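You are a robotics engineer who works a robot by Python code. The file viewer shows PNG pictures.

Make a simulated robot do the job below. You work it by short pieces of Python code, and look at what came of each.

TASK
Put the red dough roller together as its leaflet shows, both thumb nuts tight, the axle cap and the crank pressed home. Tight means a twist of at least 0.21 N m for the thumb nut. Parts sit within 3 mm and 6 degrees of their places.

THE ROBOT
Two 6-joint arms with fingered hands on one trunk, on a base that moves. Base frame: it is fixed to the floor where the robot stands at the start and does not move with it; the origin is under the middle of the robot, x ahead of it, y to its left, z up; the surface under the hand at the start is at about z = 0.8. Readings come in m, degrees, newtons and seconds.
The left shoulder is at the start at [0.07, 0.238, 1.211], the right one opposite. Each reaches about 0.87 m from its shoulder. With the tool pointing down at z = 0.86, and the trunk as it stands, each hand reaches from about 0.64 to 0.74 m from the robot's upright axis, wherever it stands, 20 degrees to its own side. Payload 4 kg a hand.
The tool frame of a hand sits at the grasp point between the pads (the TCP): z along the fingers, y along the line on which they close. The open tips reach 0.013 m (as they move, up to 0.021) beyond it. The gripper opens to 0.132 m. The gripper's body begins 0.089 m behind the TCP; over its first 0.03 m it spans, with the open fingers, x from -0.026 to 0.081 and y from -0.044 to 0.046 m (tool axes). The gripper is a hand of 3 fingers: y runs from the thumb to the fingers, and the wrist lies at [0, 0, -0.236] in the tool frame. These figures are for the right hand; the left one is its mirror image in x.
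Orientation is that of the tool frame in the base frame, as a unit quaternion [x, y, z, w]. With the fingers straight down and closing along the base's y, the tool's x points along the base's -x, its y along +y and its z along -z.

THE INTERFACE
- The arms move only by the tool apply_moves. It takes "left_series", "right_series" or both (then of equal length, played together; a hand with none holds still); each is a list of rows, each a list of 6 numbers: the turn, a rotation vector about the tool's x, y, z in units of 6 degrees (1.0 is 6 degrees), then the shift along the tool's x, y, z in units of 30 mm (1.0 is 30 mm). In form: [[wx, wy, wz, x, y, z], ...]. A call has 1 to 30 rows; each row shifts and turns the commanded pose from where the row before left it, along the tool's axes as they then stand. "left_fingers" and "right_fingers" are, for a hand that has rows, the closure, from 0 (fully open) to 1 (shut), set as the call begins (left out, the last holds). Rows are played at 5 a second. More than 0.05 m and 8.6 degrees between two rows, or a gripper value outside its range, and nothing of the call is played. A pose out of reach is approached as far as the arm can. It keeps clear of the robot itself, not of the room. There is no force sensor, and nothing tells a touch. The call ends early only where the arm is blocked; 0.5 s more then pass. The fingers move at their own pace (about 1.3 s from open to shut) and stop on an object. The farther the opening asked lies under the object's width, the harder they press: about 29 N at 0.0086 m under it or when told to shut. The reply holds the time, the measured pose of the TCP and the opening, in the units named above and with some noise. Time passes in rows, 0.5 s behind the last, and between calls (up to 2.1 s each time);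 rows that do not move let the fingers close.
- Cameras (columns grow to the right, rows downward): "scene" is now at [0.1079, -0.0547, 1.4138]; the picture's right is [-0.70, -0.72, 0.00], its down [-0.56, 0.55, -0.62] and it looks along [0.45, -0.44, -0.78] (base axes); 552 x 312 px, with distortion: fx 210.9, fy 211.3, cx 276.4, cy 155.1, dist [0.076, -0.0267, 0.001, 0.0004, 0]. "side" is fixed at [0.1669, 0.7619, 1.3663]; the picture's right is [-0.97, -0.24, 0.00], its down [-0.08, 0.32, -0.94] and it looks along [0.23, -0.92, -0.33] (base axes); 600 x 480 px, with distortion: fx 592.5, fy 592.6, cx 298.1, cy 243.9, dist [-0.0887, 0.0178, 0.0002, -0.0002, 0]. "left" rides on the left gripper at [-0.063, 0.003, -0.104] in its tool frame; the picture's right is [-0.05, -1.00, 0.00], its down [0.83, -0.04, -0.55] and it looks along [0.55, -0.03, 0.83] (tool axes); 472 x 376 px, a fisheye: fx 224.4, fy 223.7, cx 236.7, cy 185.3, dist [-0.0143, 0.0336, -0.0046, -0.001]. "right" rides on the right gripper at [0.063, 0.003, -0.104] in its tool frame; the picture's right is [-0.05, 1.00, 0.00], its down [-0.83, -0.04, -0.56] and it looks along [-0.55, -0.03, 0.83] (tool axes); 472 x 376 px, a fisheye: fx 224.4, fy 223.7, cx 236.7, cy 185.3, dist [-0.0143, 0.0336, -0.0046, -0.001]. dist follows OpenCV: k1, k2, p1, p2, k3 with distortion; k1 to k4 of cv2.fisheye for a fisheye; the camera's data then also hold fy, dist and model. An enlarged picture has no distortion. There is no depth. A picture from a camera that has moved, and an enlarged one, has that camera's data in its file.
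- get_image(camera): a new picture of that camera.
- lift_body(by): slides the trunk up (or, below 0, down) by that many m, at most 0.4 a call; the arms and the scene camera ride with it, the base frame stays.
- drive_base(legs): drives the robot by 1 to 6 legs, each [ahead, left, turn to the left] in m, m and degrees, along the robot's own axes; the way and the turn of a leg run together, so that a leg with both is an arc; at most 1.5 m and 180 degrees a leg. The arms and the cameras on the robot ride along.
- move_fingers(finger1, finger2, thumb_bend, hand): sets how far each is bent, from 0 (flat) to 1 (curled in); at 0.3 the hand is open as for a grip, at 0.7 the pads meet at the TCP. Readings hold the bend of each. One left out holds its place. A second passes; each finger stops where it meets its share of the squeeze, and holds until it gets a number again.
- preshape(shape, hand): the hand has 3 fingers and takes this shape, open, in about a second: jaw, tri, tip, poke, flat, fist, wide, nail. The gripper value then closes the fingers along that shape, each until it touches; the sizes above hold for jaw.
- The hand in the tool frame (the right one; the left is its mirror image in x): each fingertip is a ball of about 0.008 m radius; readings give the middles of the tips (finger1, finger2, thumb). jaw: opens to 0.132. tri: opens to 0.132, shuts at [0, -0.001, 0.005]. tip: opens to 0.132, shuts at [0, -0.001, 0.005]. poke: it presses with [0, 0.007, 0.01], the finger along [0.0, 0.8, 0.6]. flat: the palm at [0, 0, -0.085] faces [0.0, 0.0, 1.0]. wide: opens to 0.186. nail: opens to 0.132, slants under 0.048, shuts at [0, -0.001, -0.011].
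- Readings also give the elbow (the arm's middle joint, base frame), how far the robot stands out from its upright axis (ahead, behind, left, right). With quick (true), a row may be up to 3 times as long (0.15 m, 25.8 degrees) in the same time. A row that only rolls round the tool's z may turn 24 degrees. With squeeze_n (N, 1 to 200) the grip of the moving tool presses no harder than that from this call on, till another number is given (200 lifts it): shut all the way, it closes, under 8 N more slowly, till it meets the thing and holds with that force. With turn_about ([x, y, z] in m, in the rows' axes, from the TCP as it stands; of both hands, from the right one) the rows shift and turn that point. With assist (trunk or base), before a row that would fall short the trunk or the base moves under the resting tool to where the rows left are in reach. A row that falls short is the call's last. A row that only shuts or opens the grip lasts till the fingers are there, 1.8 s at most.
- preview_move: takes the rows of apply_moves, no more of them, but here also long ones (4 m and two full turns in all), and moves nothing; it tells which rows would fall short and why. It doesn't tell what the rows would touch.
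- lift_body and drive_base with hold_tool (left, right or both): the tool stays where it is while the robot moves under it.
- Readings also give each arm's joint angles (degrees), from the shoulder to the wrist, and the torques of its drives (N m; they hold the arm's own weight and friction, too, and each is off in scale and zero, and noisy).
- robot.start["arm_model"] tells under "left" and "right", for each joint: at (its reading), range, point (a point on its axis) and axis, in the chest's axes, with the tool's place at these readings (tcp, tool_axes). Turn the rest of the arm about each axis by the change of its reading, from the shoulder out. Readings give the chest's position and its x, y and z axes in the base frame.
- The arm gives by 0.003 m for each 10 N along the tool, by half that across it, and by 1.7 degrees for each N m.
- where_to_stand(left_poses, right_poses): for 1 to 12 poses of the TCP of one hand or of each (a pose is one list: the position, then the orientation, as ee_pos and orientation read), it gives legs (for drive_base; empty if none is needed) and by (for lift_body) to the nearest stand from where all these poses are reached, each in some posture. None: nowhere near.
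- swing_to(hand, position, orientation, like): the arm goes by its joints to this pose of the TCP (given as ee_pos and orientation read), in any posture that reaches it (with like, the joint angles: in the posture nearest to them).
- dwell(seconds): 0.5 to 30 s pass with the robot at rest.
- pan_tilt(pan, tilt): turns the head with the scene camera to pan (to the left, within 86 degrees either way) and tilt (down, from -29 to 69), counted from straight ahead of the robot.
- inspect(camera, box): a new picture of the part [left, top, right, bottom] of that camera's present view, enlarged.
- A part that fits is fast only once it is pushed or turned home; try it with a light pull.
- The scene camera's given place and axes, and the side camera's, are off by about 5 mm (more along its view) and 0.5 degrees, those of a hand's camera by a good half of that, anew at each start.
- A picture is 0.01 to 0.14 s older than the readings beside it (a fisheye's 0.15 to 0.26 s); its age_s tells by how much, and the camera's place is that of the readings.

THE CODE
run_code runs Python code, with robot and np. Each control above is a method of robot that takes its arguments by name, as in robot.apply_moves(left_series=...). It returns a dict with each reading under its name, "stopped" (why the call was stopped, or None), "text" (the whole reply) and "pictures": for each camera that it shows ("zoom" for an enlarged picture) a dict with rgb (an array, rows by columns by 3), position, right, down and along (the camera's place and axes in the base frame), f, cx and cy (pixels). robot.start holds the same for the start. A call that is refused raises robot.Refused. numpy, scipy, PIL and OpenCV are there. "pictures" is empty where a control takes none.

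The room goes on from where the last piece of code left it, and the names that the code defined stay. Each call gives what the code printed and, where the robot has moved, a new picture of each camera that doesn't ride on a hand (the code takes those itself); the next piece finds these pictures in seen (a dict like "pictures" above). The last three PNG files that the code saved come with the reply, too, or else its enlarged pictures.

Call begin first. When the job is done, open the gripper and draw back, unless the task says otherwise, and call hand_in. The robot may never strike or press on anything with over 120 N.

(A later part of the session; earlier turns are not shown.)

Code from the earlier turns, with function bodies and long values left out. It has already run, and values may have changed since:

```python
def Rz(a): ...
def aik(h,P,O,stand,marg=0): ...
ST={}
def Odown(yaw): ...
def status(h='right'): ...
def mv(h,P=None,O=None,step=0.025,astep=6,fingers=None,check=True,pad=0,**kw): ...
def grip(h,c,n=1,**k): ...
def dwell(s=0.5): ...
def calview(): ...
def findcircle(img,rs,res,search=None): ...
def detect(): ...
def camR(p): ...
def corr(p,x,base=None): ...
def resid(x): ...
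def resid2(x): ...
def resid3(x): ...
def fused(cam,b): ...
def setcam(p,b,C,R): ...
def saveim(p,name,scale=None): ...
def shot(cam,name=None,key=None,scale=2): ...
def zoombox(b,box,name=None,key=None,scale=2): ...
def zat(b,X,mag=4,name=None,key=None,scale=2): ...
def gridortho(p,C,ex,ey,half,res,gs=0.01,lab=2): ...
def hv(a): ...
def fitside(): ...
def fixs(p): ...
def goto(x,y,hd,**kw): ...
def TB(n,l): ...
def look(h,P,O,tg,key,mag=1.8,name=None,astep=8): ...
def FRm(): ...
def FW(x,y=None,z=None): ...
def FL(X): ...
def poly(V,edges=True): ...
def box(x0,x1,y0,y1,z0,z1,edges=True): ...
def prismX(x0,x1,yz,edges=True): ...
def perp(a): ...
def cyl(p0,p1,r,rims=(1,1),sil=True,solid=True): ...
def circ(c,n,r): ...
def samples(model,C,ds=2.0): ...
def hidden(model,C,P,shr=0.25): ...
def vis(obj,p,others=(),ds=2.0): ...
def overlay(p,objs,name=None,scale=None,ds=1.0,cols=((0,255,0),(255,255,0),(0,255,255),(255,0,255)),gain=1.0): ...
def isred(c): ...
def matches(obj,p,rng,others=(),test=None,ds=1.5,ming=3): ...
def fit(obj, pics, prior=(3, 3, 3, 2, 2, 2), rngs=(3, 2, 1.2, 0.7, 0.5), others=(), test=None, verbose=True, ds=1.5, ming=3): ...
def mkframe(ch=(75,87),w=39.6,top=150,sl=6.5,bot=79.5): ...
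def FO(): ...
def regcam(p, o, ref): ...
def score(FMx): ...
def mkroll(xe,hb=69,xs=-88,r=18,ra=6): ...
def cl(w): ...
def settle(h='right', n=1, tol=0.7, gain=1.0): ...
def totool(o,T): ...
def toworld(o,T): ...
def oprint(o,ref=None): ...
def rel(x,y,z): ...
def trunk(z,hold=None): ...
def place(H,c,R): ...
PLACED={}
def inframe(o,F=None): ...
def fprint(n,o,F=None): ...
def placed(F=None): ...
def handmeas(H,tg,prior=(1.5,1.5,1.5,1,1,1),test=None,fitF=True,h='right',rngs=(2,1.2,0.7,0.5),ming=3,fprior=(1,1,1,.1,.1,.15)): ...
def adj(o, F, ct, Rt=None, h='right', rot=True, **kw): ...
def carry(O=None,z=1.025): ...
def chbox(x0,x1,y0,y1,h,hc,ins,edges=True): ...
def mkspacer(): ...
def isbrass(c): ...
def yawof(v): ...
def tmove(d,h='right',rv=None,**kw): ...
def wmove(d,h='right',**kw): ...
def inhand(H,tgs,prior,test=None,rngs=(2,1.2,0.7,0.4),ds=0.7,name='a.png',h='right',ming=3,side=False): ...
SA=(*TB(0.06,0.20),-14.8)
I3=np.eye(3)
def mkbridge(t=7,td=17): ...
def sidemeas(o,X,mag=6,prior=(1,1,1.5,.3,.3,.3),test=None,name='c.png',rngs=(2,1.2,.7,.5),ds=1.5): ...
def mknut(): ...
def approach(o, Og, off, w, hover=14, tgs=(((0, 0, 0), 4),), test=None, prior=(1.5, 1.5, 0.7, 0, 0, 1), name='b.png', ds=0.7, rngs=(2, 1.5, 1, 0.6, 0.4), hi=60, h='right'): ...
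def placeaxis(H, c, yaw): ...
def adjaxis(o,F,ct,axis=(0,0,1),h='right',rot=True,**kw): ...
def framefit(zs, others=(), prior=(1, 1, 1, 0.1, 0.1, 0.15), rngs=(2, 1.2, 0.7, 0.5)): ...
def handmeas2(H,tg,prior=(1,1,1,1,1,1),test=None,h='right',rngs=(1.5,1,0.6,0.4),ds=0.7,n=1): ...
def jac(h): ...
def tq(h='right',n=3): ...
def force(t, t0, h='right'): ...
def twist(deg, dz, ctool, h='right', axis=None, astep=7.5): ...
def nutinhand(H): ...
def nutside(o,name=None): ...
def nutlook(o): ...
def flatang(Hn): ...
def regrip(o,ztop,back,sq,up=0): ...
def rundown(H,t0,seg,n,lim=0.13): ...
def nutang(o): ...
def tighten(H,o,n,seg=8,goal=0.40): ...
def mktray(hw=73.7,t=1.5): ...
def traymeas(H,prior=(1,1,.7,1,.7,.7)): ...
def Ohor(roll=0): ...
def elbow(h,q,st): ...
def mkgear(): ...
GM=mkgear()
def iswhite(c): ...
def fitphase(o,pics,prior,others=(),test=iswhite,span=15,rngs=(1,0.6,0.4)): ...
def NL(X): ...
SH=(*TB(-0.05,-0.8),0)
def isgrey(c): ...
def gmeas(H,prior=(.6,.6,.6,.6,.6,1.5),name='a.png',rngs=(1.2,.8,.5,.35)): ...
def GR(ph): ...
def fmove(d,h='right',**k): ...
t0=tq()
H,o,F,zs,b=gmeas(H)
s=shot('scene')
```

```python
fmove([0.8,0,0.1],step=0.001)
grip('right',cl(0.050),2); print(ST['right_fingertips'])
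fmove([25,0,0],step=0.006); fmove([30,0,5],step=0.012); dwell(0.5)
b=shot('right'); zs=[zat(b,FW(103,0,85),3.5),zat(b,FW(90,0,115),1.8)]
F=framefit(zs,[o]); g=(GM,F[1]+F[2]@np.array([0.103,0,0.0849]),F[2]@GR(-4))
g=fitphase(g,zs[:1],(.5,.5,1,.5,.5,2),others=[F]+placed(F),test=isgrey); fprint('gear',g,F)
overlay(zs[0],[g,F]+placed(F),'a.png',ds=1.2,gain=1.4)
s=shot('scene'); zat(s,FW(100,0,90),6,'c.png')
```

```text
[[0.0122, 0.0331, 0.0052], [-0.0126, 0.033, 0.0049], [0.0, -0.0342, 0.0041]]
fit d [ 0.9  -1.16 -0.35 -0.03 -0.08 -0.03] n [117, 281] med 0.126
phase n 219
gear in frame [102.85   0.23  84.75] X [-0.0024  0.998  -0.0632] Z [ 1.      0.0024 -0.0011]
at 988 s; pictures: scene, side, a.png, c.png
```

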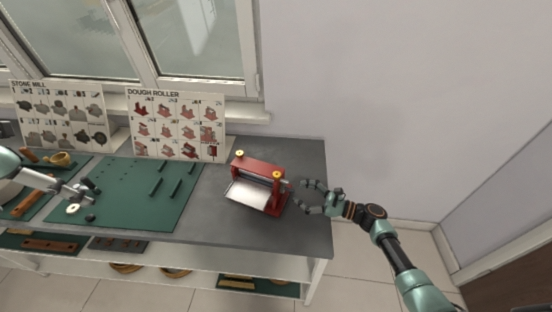

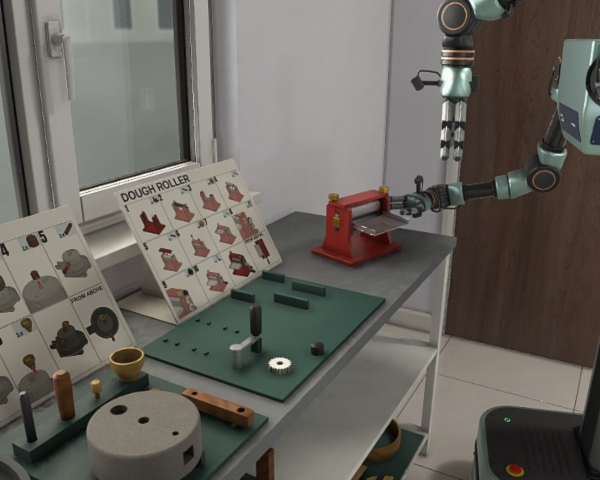

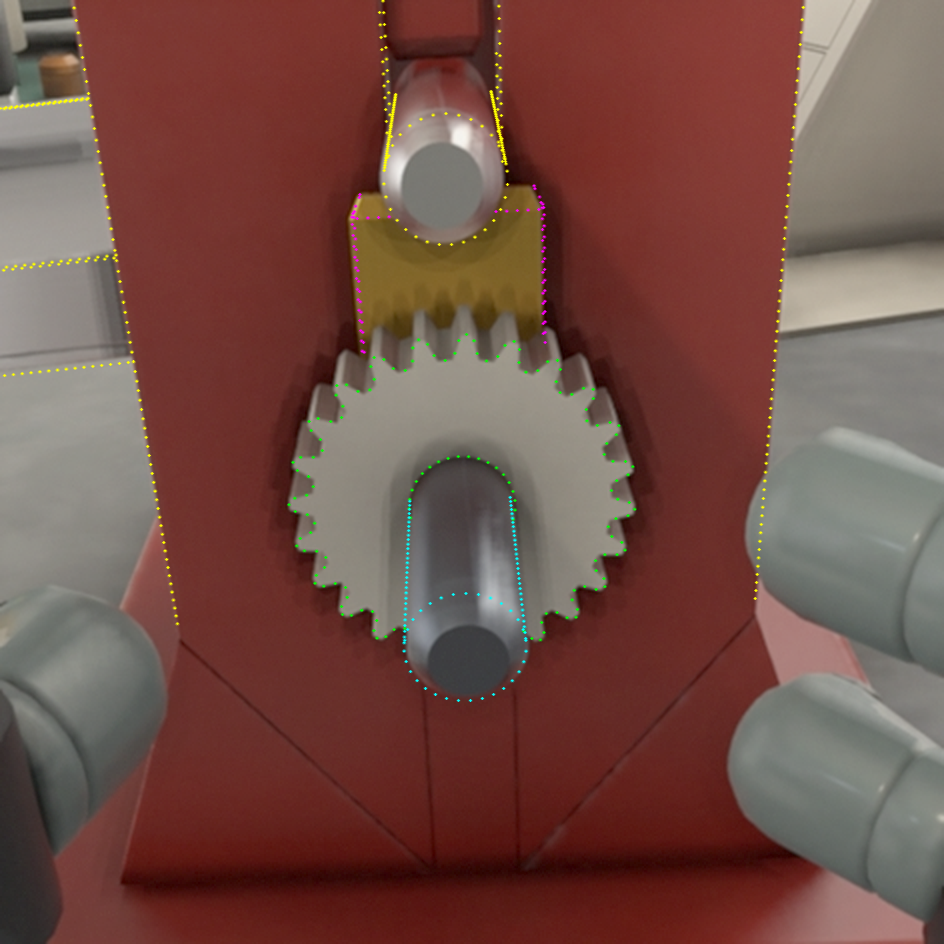

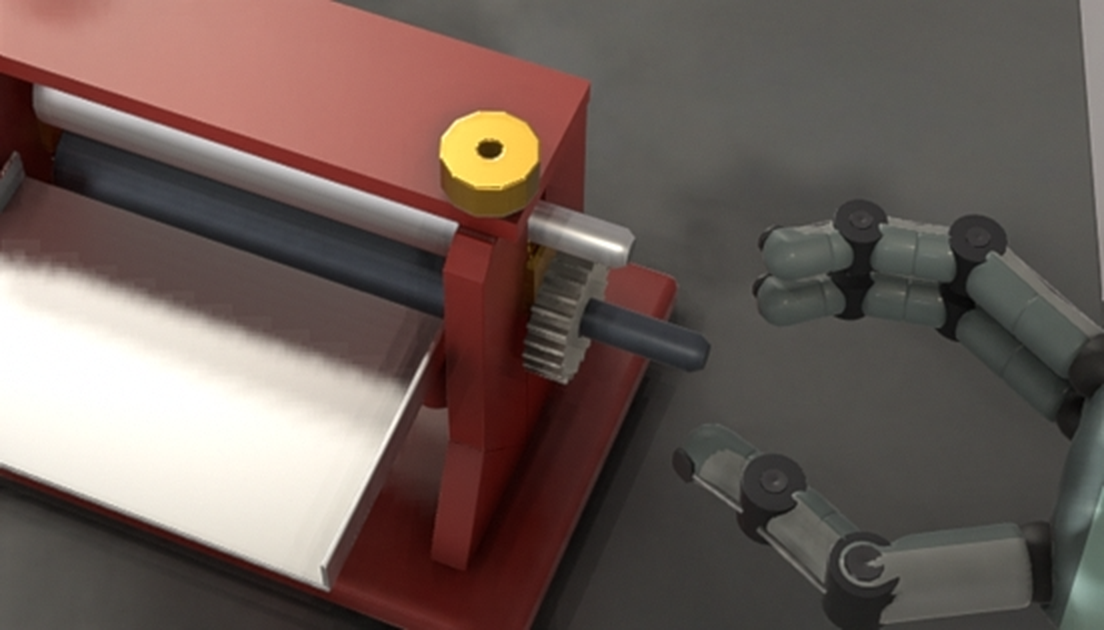

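```python
PLACED['gearL']=(GM,np.array([102.9,0.1,84.8]),GR(-3.6))
def fromH(st,O):
    mv('right',FW(215,0,150),Ohor(),step=0.02)
    trunk(1.36,hold='right')
    mv('right',FW(220,0,235),Ohor(),step=0.02)
    trunk(1.485,hold='right')
    mv('right',rel(0.42,-0.26,1.02),Odown(-31.6+14.8),step=0.02,astep=7)
    goto(*st)
    mv('right',None,O,astep=8)
def toH():
    carry(Odown(-31.6),z=1.022)
    goto(*SH)
    mv('right',FW(220,0,235),Ohor(),step=0.02,astep=7)
    trunk(1.36,hold='right')
    mv('right',FW(215,0,150),Ohor(),step=0.015)
    trunk(1.30,hold='right'); status()
print(SA)
G1=np.array([0.4205,-0.1222,0.820])
for st in (SA,(*TB(0.04,0.24),-14.8),(*TB(0.02,0.24),-14.8)):
    for z in(0.822,0.91,1.02): print(np.round(st,3),z,[q.round(0) for q in aik('right',[G1[0],G1[1],z],Odown(75),(*st,1.485))])
```

```text
(np.float64(0.10909855490342565), np.float64(0.17803793224474446), -14.8)
[  0.109   0.178 -14.8  ] 0.822 [array([ -3.,  -4.,   0.,  79.,  -4., -76., -89.])]
[  0.109   0.178 -14.8  ] 0.91 [array([ -7.,  -5.,   0.,  99.,  -5., -92., -91.])]
[  0.109   0.178 -14.8  ] 1.02 [array([  -4.,   -7.,    0.,  116.,   -8., -112.,  -93.])]
[  0.1     0.222 -14.8  ] 0.822 [array([  0.,   2.,   0.,  75.,   2., -76., -90.])]
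[  0.1     0.222 -14.8  ] 0.91 [array([ -3.,   2.,   0.,  95.,   2., -92., -90.])]
[  0.1     0.222 -14.8  ] 1.02 [array([  -1.,    3.,    0.,  113.,    4., -112.,  -88.])]
[  0.081   0.227 -14.8  ] 0.822 [array([  4.,   2.,   0.,  71.,   2., -75., -90.])]
[  0.081   0.227 -14.8  ] 0.91 [array([  1.,   2.,   0.,  91.,   2., -92., -90.])]
[  0.081   0.227 -14.8  ] 1.02 [array([   3.,    3.,    0.,  109.,    3., -112.,  -89.])]
at 988 s; pictures: none, as the robot has not moved
```

```python
SG=(*TB(0.03,0.24),-14.8)
fromH(SG,Odown(20))
grip('right',0,1)
mv('right',[G1[0],G1[1],0.99],Odown(75),step=0.02,astep=8)
mv('right',[G1[0],G1[1],0.925],Odown(75),step=0.02); dwell(0.5)
b=shot('right','a.png',key='g1b'); z=zat(b,G1,3.5,None,'g1')
g=fit((GM,G1,I3),[z],prior=(3,3,.3,0,0,0),test=iswhite,rngs=(3,2))
g=fitphase(g,[z],(1.5,1.5,.5,0,0,2)); print(g[1],yawof(g[2][:,0]))
overlay(z,[g],'b.png')
zat(b,[0.374,-0.197,0.82],4,None,'cap2'); zat(b,[0.49,-0.14,0.85],2,None,'cr1')
shot('side','c.png');
```

```text
stand (0.088, 0.1979, -15.5, 1.4856)
fit d [ 0.45 -0.17  0.01 -0.    0.    0.  ] n [121] med 0.178
phase n 320
[ 0.4207 -0.1223  0.821 ] 2.6852040045517076
at 1012 s; pictures: scene, side, a.png, b.png, c.png
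```

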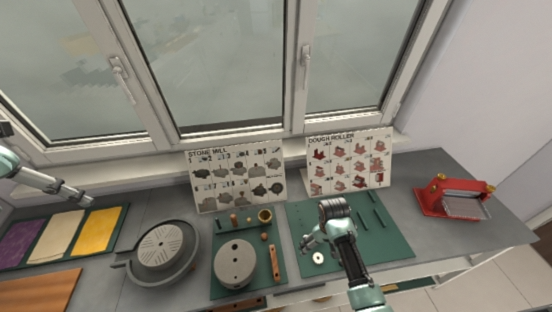

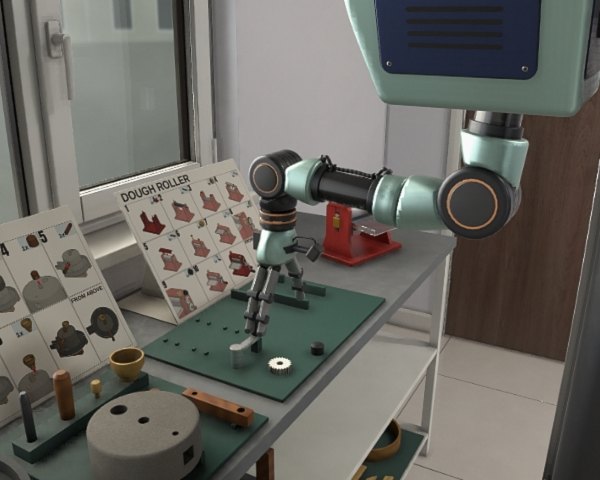

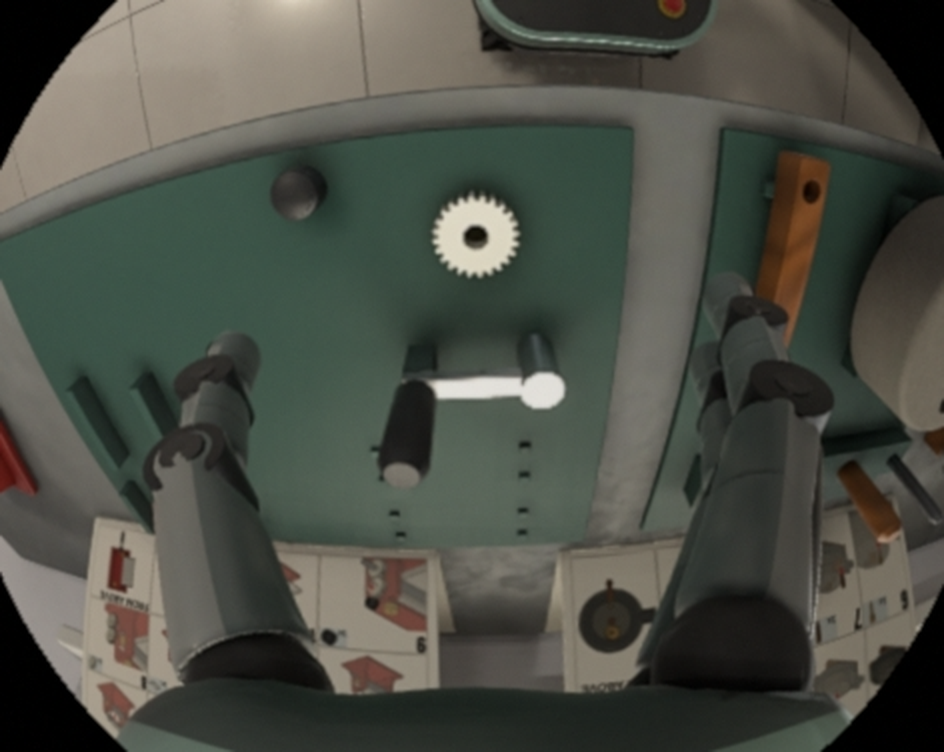

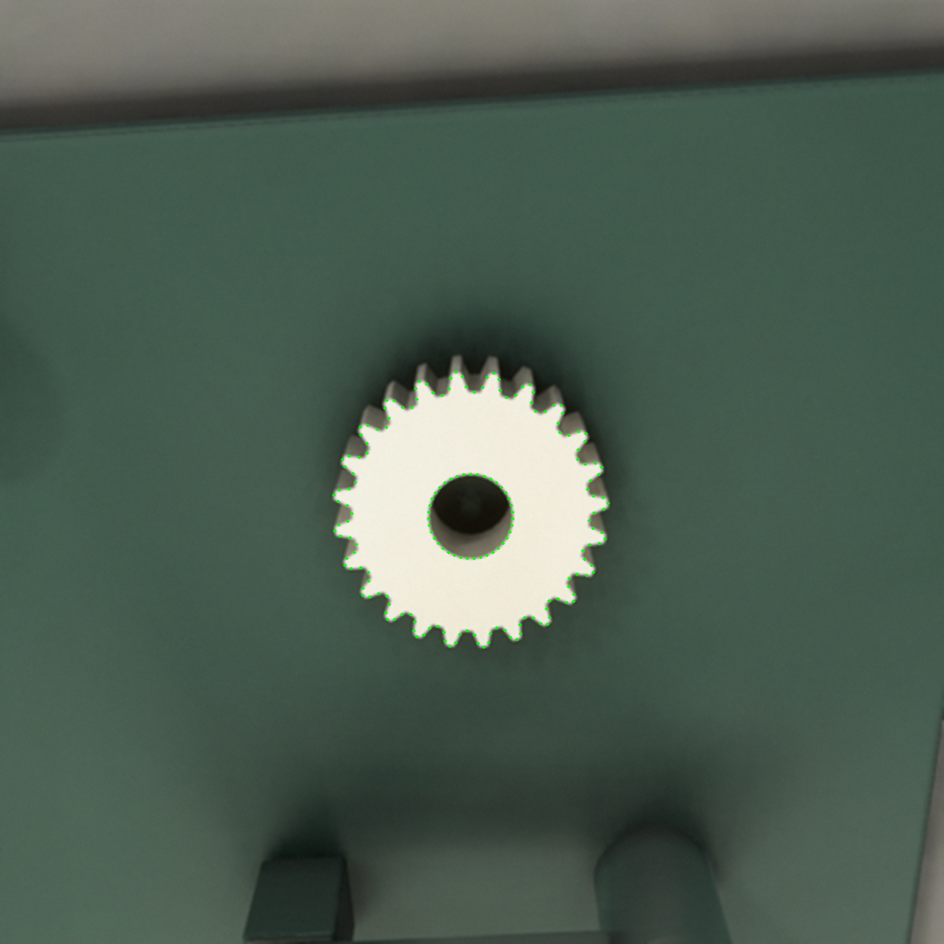

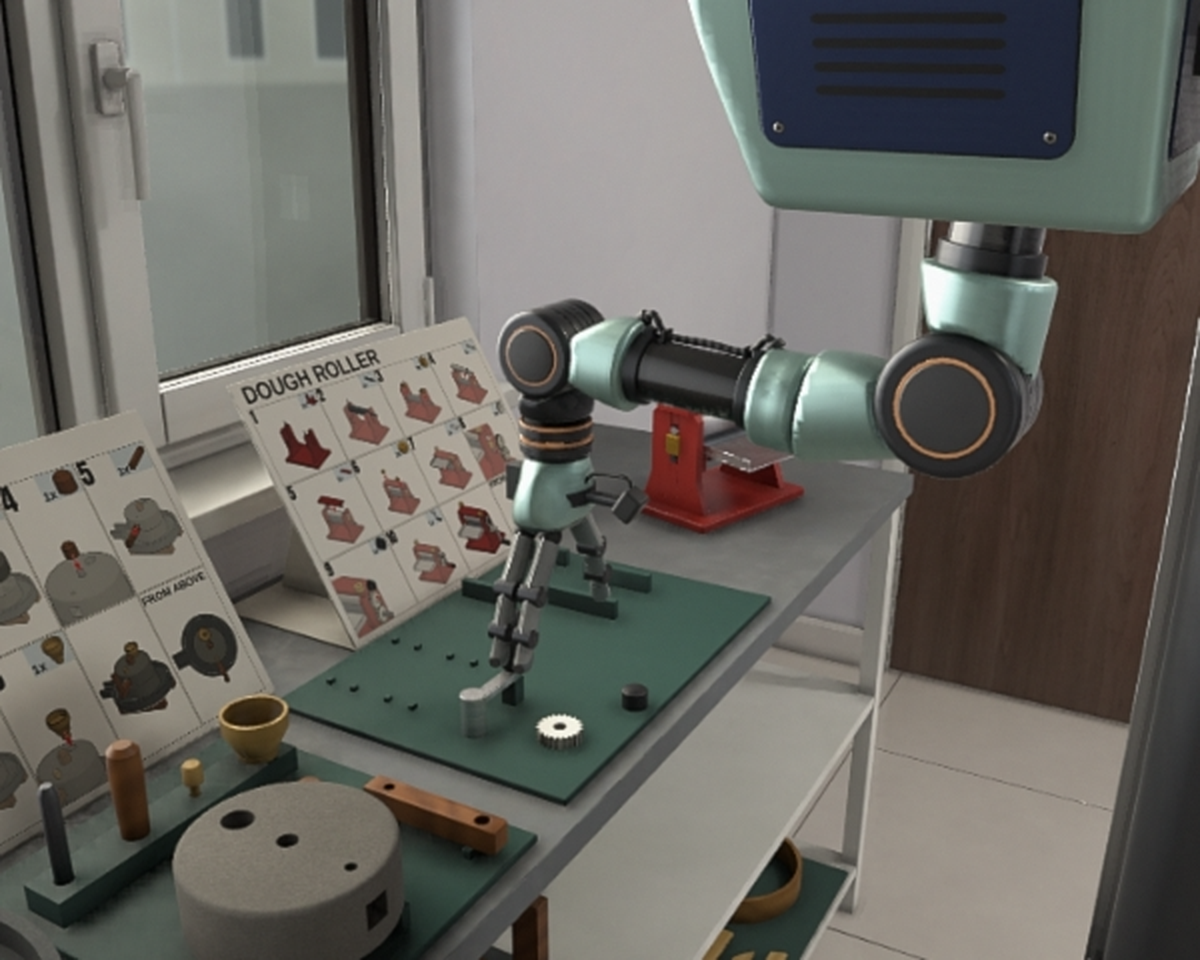

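```python
o=(GM,np.array([g[1][0],g[1][1],0.8205]),Rz(np.radians(yawof(g[2][:,0])+75)))
H=approach(o,Odown(yawof(o[2][:,0])),(0,1.8,1.8),0.056,test=iswhite,tgs=(((0,0,0),3),),hover=16)
r=grip('right',1.0,2,squeeze_n=15); print(ST['right_gripper_width'],ST['right_fingertips'])
wmove([0,0,30],step=0.008)
H,o1,zs,b=inhand(H,(((0,0,0),2.5),),(1.5,1.5,1,1,1,3),test=iswhite,name='a.png',side=True)
overlay(zs[-1],[o1],'c.png'); HG=H
zat(b,[0.374,-0.197,0.82],4,None,'cap3'); zat(b,[0.49,-0.14,0.85],2,'b.png','cr2')
```

```text
fit d [-0.39  0.13  0.59 -0.   -0.   -0.1 ] n [320] med 0.034
c [ 0.93  1.04 19.54] X [-0.0016  1.      0.0043] Y [ 1.      0.0016 -0.0039] Z [-0.0039  0.0043 -1.    ]
0.039 [[0.012, 0.0285, 0.0049], [-0.0121, 0.0263, 0.0051], [0.0005, -0.0276, 0.0038]]
fit d [ 0.54  0.74  0.02  0.41  1.29 -4.2 ] n [253, 138] med 0.059
c [0.74 2.34 1.78] X [-0.0747  0.9968  0.0273] Y [ 0.9971  0.075  -0.0099] Z [-0.0119  0.0264 -0.9996]
at 1019 s; pictures: scene, side, a.png, c.png, b.png
```

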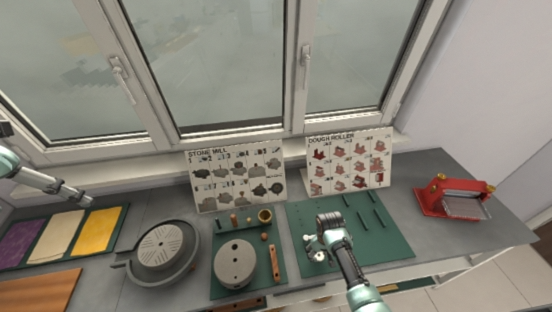

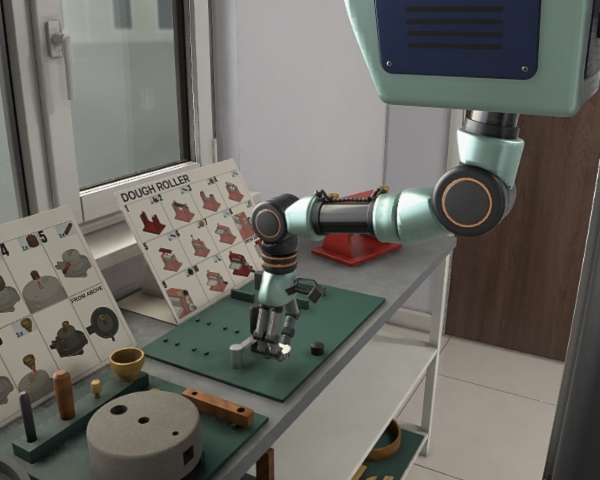

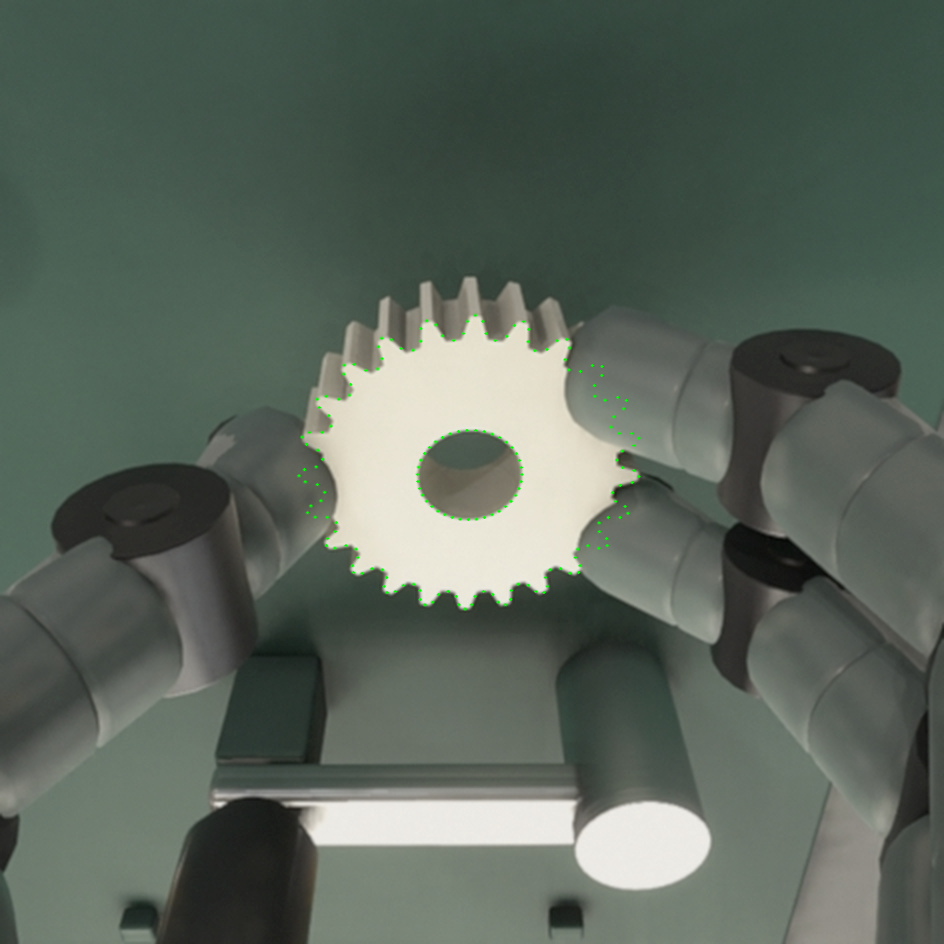

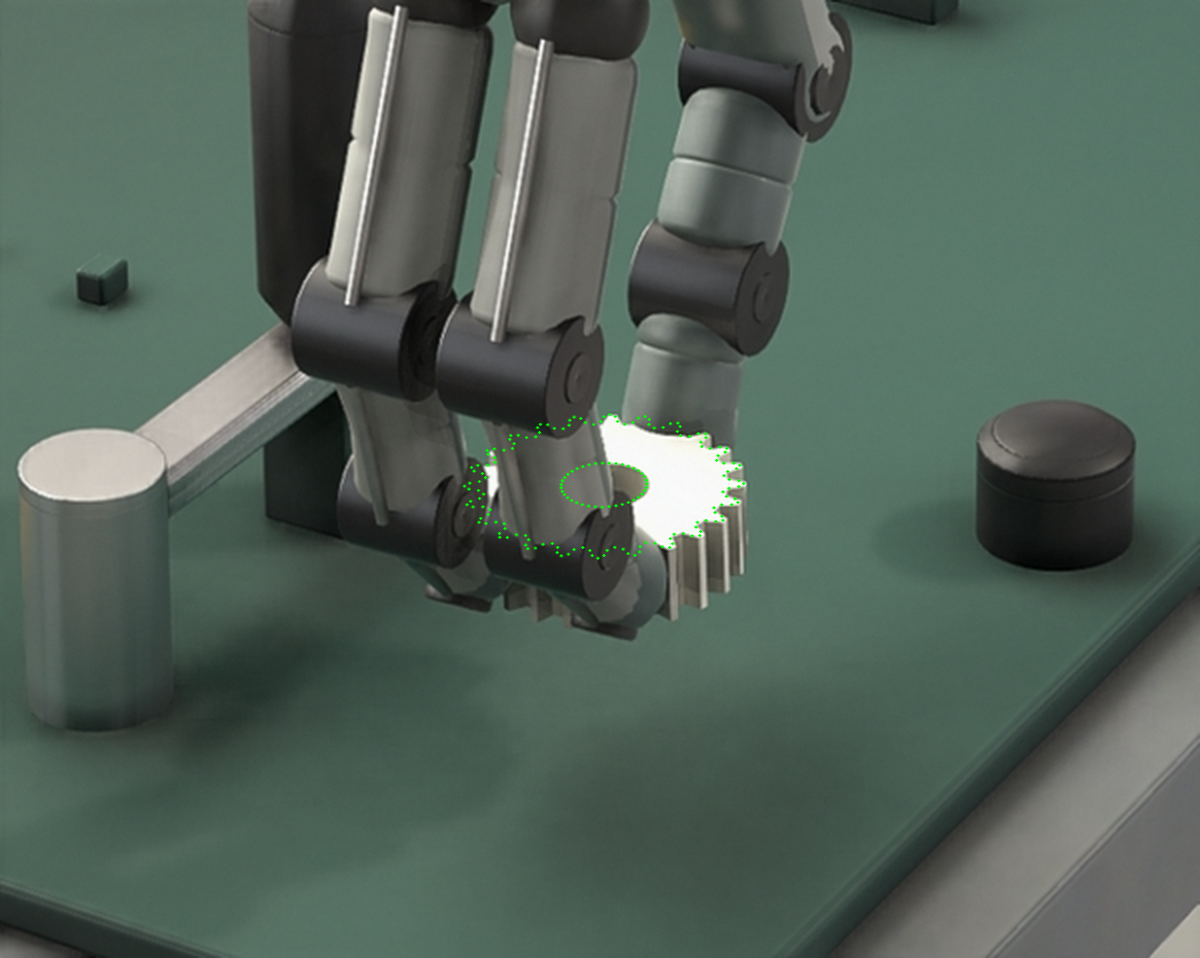

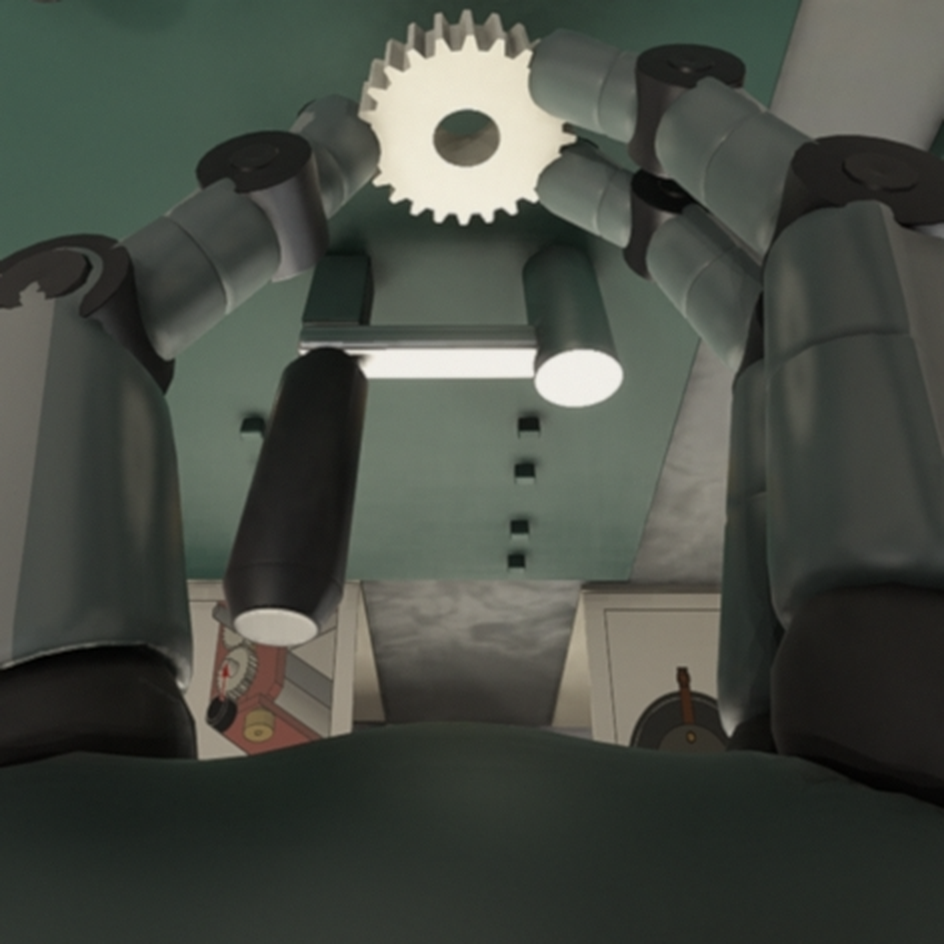

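```python
print(ST['right_gripper_width'],ST['right_fingertips'])
toH()
P,O=place(HG,FW(160,0,112),FRm()@GR(-3.75)); mv('right',P,O,step=0.012)
H,o,F,zs,b=gmeas(HG,prior=(1,1,.6,.6,.6,2),rngs=(1.5,1,.7,.5,.35))
z=zat(b,FW(110,0,124),5); 
sv=placed(F)[list(PLACED).index('silver')]
TIP=[circ((0,0,0),(1,0,0),4.0)]
overlay(z,[F]+placed(F)+[o],'b.png',gain=1.4)
print(ST['right_gripper_width'],ST['right_fingertips'])
```

```text
0.0292 [[0.0116, 0.0204, 0.0046], [-0.0117, 0.0233, 0.0049], [0.0001, -0.022, 0.0042]]
stand (-0.2517, -0.7544, -0.4, 1.4857)
right P [ 0.2723 -0.9693  0.9505] x [-0.0075 -0.001   1.    ] y [ 0.8516 -0.5242  0.0059] z [0.5242 0.8516 0.0048] 
  q [-1.3, 26.7, 0.0, 84.0, 120.8, -61.9, -8.0] w 0.0288 stand (-0.2517, -0.7544, -0.4, 1.2982)
fit d [-1.1  -0.04 -0.18 -1.13 -1.34 -1.  ] n [229] med 0.052
fit d [ 0.48 -0.54  0.89 -0.04 -0.07 -0.04] n [174, 253] med 0.143
part in frame [159.22  -0.89 110.99] X [ 0.026   0.9964 -0.0809] Z [ 0.9993 -0.0238  0.0277]
tool-cmd [-0.24 -0.37  0.04]
c [0.78 1.23 1.94] X [-0.0922  0.9957  0.0039] Y [0.9957 0.0922 0.0101] Z [ 0.0097  0.0048 -0.9999]
0.0288 [[0.0125, 0.0195, 0.0039], [-0.0115, 0.022, 0.0039], [0.0001, -0.0225, 0.0035]]
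at 1042 s; pictures: scene, side, a.png, b.png
```

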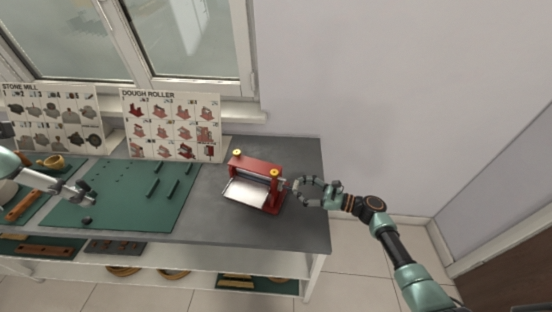

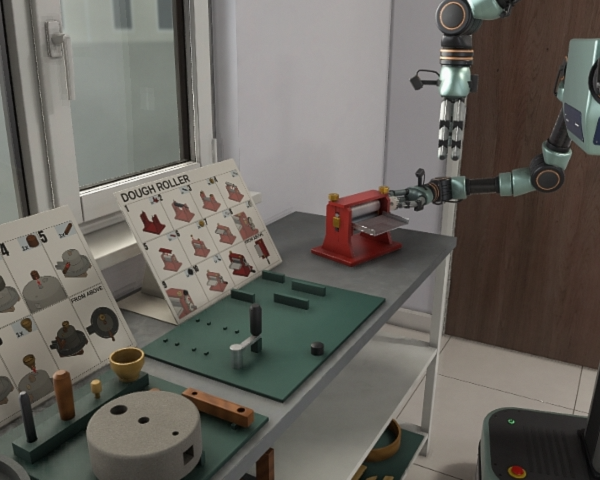

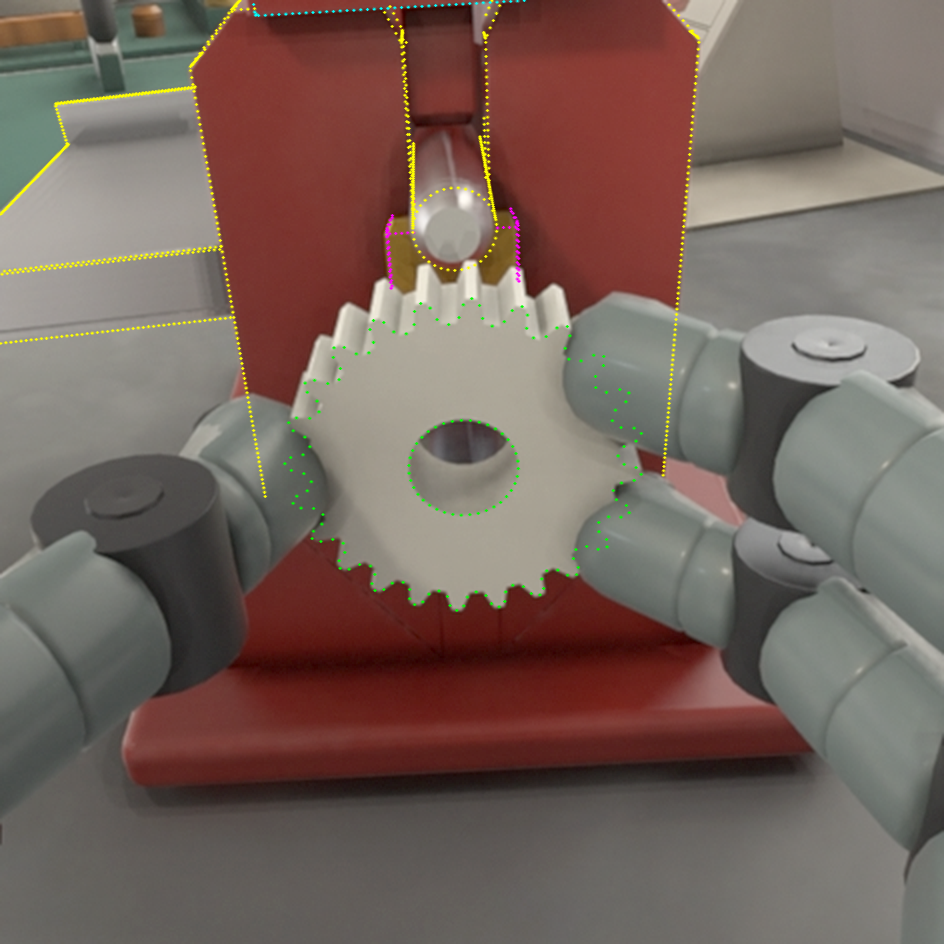

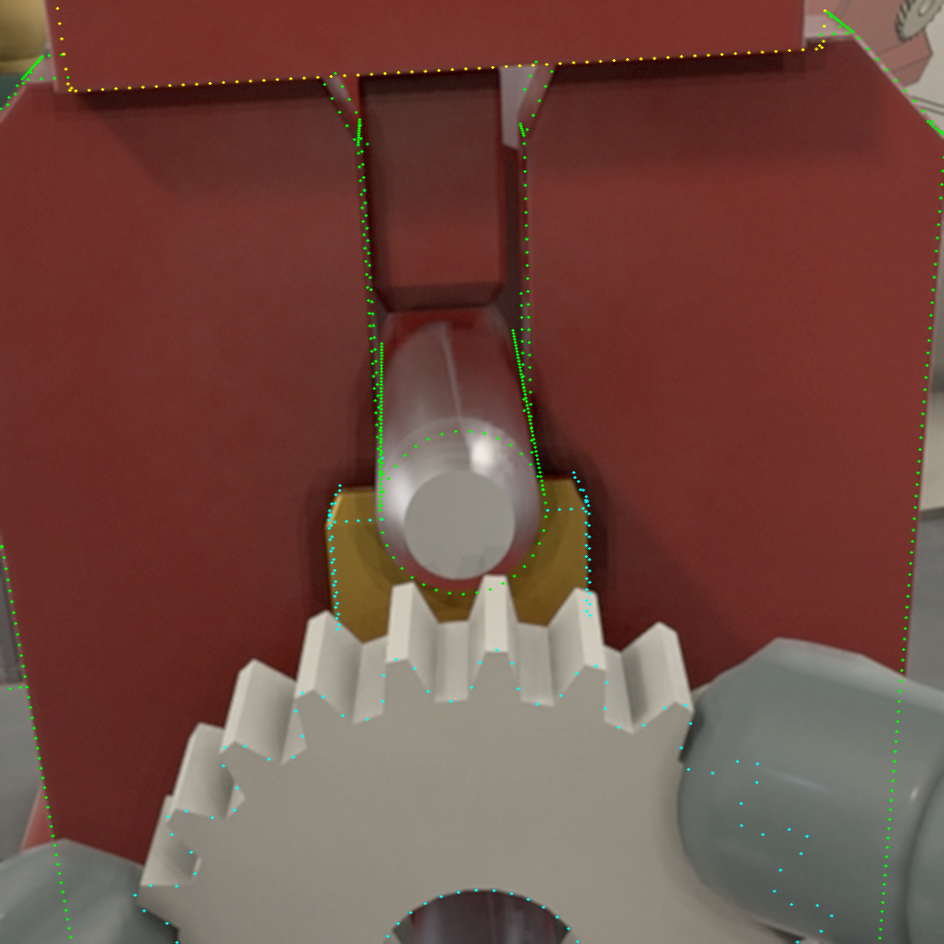

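```python
PLACED['silver']=(PLACED['silver'][0],np.array([0,-0.3,124.1]),I3)
adj(o,F,(158,-0.35,124.1),GR(-3.75),step=0.008)
fmove([-24,0,0],step=0.008)
H,o,F,zs,b=gmeas(H,name=None)
adj(o,F,(132,-0.35,124.1),GR(-3.75),step=0.004)
H,o,F,zs,b=gmeas(H,name=None)
t0=tq()
c,_=inframe(o,F); fmove([0,(-0.35-c[1])*0.8,(124.1-c[2])*0.8]); fmove([122-c[0],0,0],step=0.002)
H,o,F,zs,b=gmeas(H); print(force(tq(),t0))
s=shot('scene'); zat(s,FW(120,0,110),6,'c.png')
```

```text
fit d [ 0.02 -0.12 -0.25 -0.11 -0.38  0.07] n [222] med 0.038
fit d [ 0.31 -0.71  0.29  0.   -0.07  0.  ] n [224, 230] med 0.131
part in frame [135.11  -0.53 124.31] X [ 0.008   0.9976 -0.0683] Z [ 1.     -0.0081 -0.    ]
tool-cmd [ 0.96 -0.71 -0.26]
c [0.66 1.24 2.19] X [-0.0909  0.9959 -0.0028] Y [0.9958 0.0909 0.0119] Z [ 0.0121 -0.0017 -0.9999]
fit d [ 1.07  0.02 -0.41 -0.19  0.94  0.07] n [217] med 0.043
fit d [ 0.34  0.15 -0.53 -0.01 -0.06 -0.02] n [220, 227] med 0.129
part in frame [131.41   0.14 124.27] X [-0.0174  0.9975 -0.0678] Z [0.9998 0.0177 0.0033]
tool-cmd [ 0.84 -0.43 -0.88]
c [0.59 2.3  2.6 ] X [-0.0899  0.9959  0.0136] Y [0.9959 0.0897 0.0152] Z [ 0.0139  0.0149 -0.9998]
fit d [-0.11 -0.    0.02 -0.4   0.28 -0.04] n [221] med 0.042
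fit d [ 0.09 -0.31  0.07  0.01 -0.09 -0.1 ] n [202, 219] med 0.118
part in frame [121.79   0.07 123.71] X [-0.0217  0.9973 -0.0701] Z [0.9997 0.0224 0.0095]
tool-cmd [ 0.28 -0.7  -0.63]
c [0.59 2.19 2.58] X [-0.0906  0.9957  0.0184] Y [0.9957 0.0902 0.0221] Z [ 0.0204  0.0203 -0.9996]
[ 0.9 -0.  -0.1]
at 1051 s; pictures: scene, side, a.png, c.png
```

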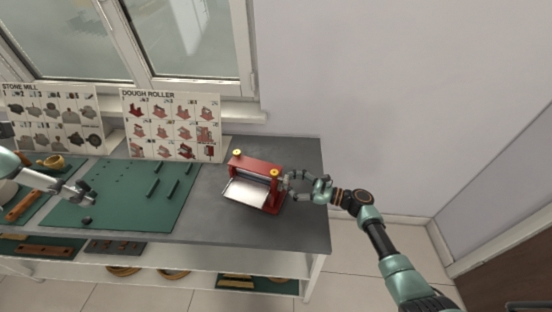

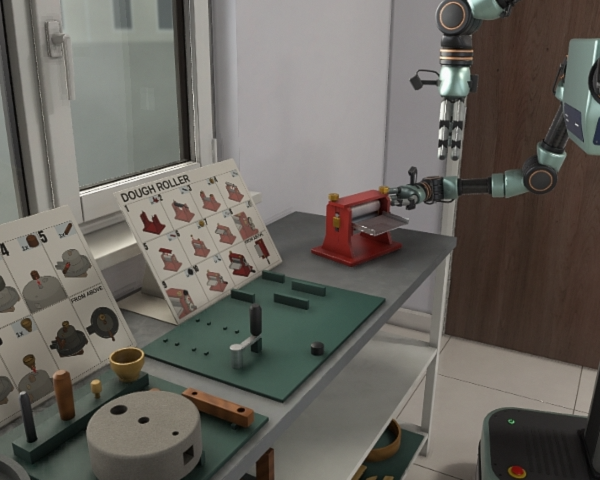

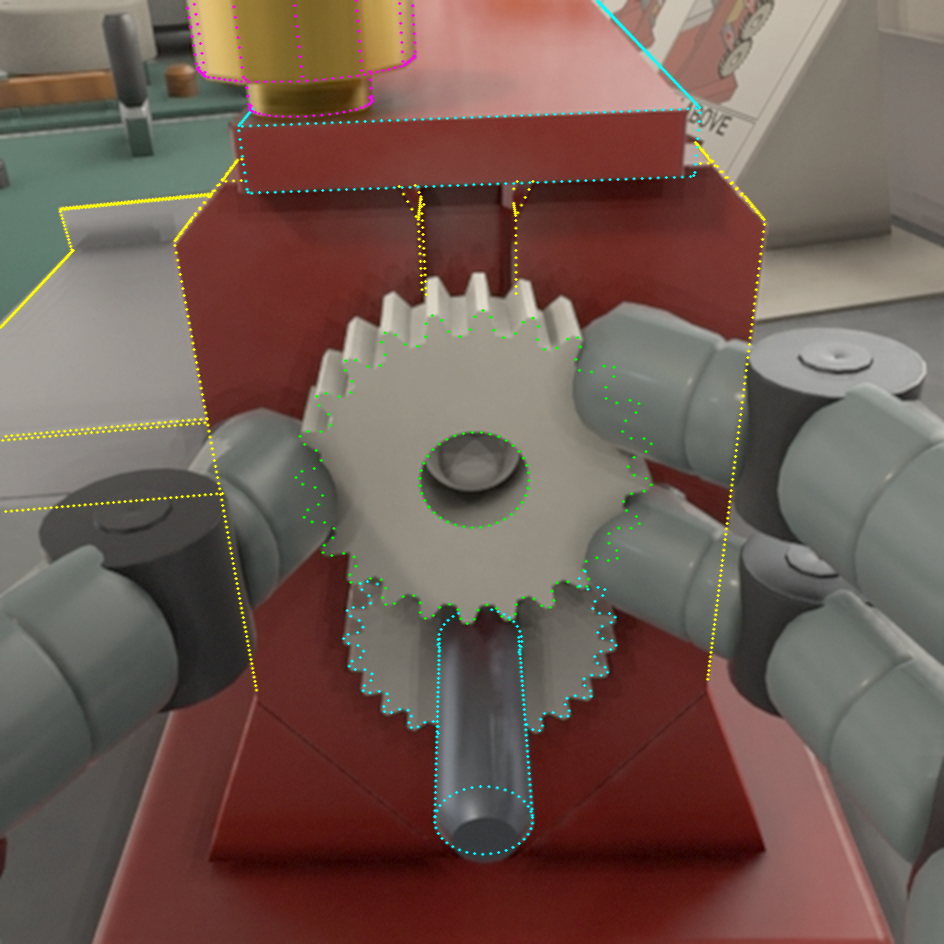

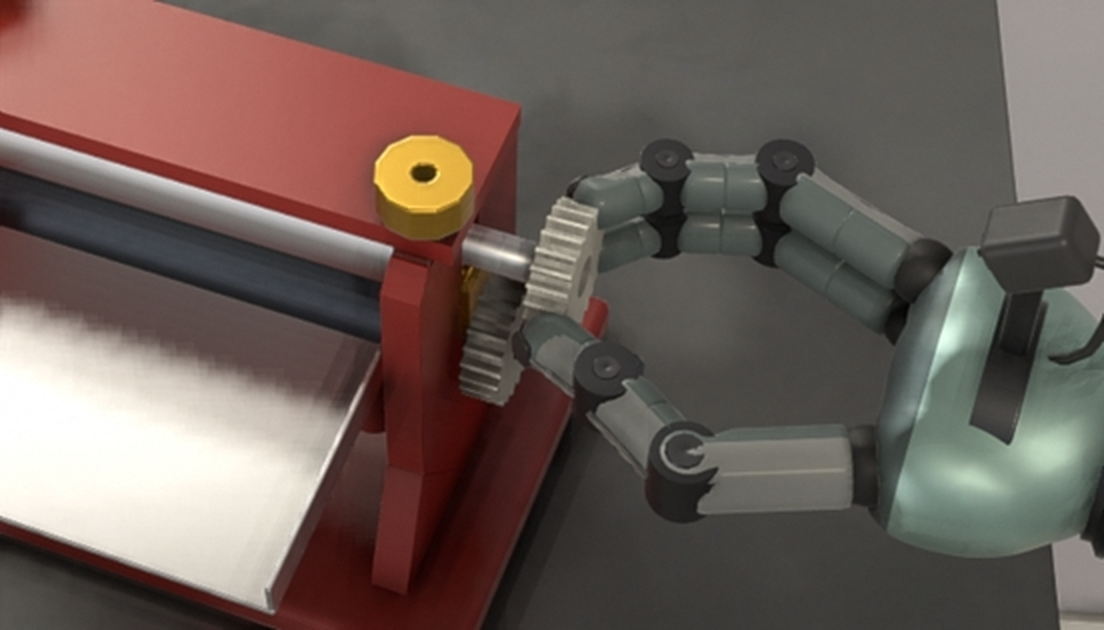

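```python
for Xt in (111,104):
    c,_=inframe(o,F); fmove([Xt-c[0],(-0.35-c[1])*0.5,(124.0-c[2])*0.5],step=0.002)
    H,o,F,zs,b=gmeas(H); f=force(tq(),t0); print('force',f)
    if abs(inframe(o,F)[0][0]-Xt)>2.2: print('resist'); break
s=shot('scene'); zat(s,FW(100,0,110),6,'c.png')
```

```text
fit d [-0.06  0.02  0.12  0.01  0.09 -0.12] n [189] med 0.061
fit d [-0.29 -0.09  0.33  0.04 -0.07  0.01] n [197, 205] med 0.112
part in frame [111.32   0.24 123.95] X [-0.0224  0.9972 -0.0711] Z [0.9997 0.0231 0.0095]
tool-cmd [ 0.14  0.16 -0.37]
c [0.62 2.14 2.46] X [-0.0927  0.9955  0.0199] Y [0.9955 0.0923 0.022 ] Z [ 0.0201  0.0219 -0.9996]
force [ 2.3  0.2 -0.1]
fit d [ 0.06 -0.02  0.05 -0.16  0.06  0.1 ] n [117] med 0.055
fit d [ 0.36 -0.3   0.3   0.12 -0.12 -0.05] n [185, 184] med 0.135
part in frame [104.01  -0.38 123.85] X [-0.0257  0.9972 -0.0701] Z [0.9996 0.0265 0.0112]
tool-cmd [ 0.66 -0.73 -0.43]
c [0.59 2.2  2.41] X [-0.0911  0.9956  0.0209] Y [0.9956 0.0906 0.0247] Z [ 0.0227  0.0231 -0.9995]
force [ 3.5  0.9 -0.7]
at 1058 s; pictures: scene, side, a.png, c.png
```

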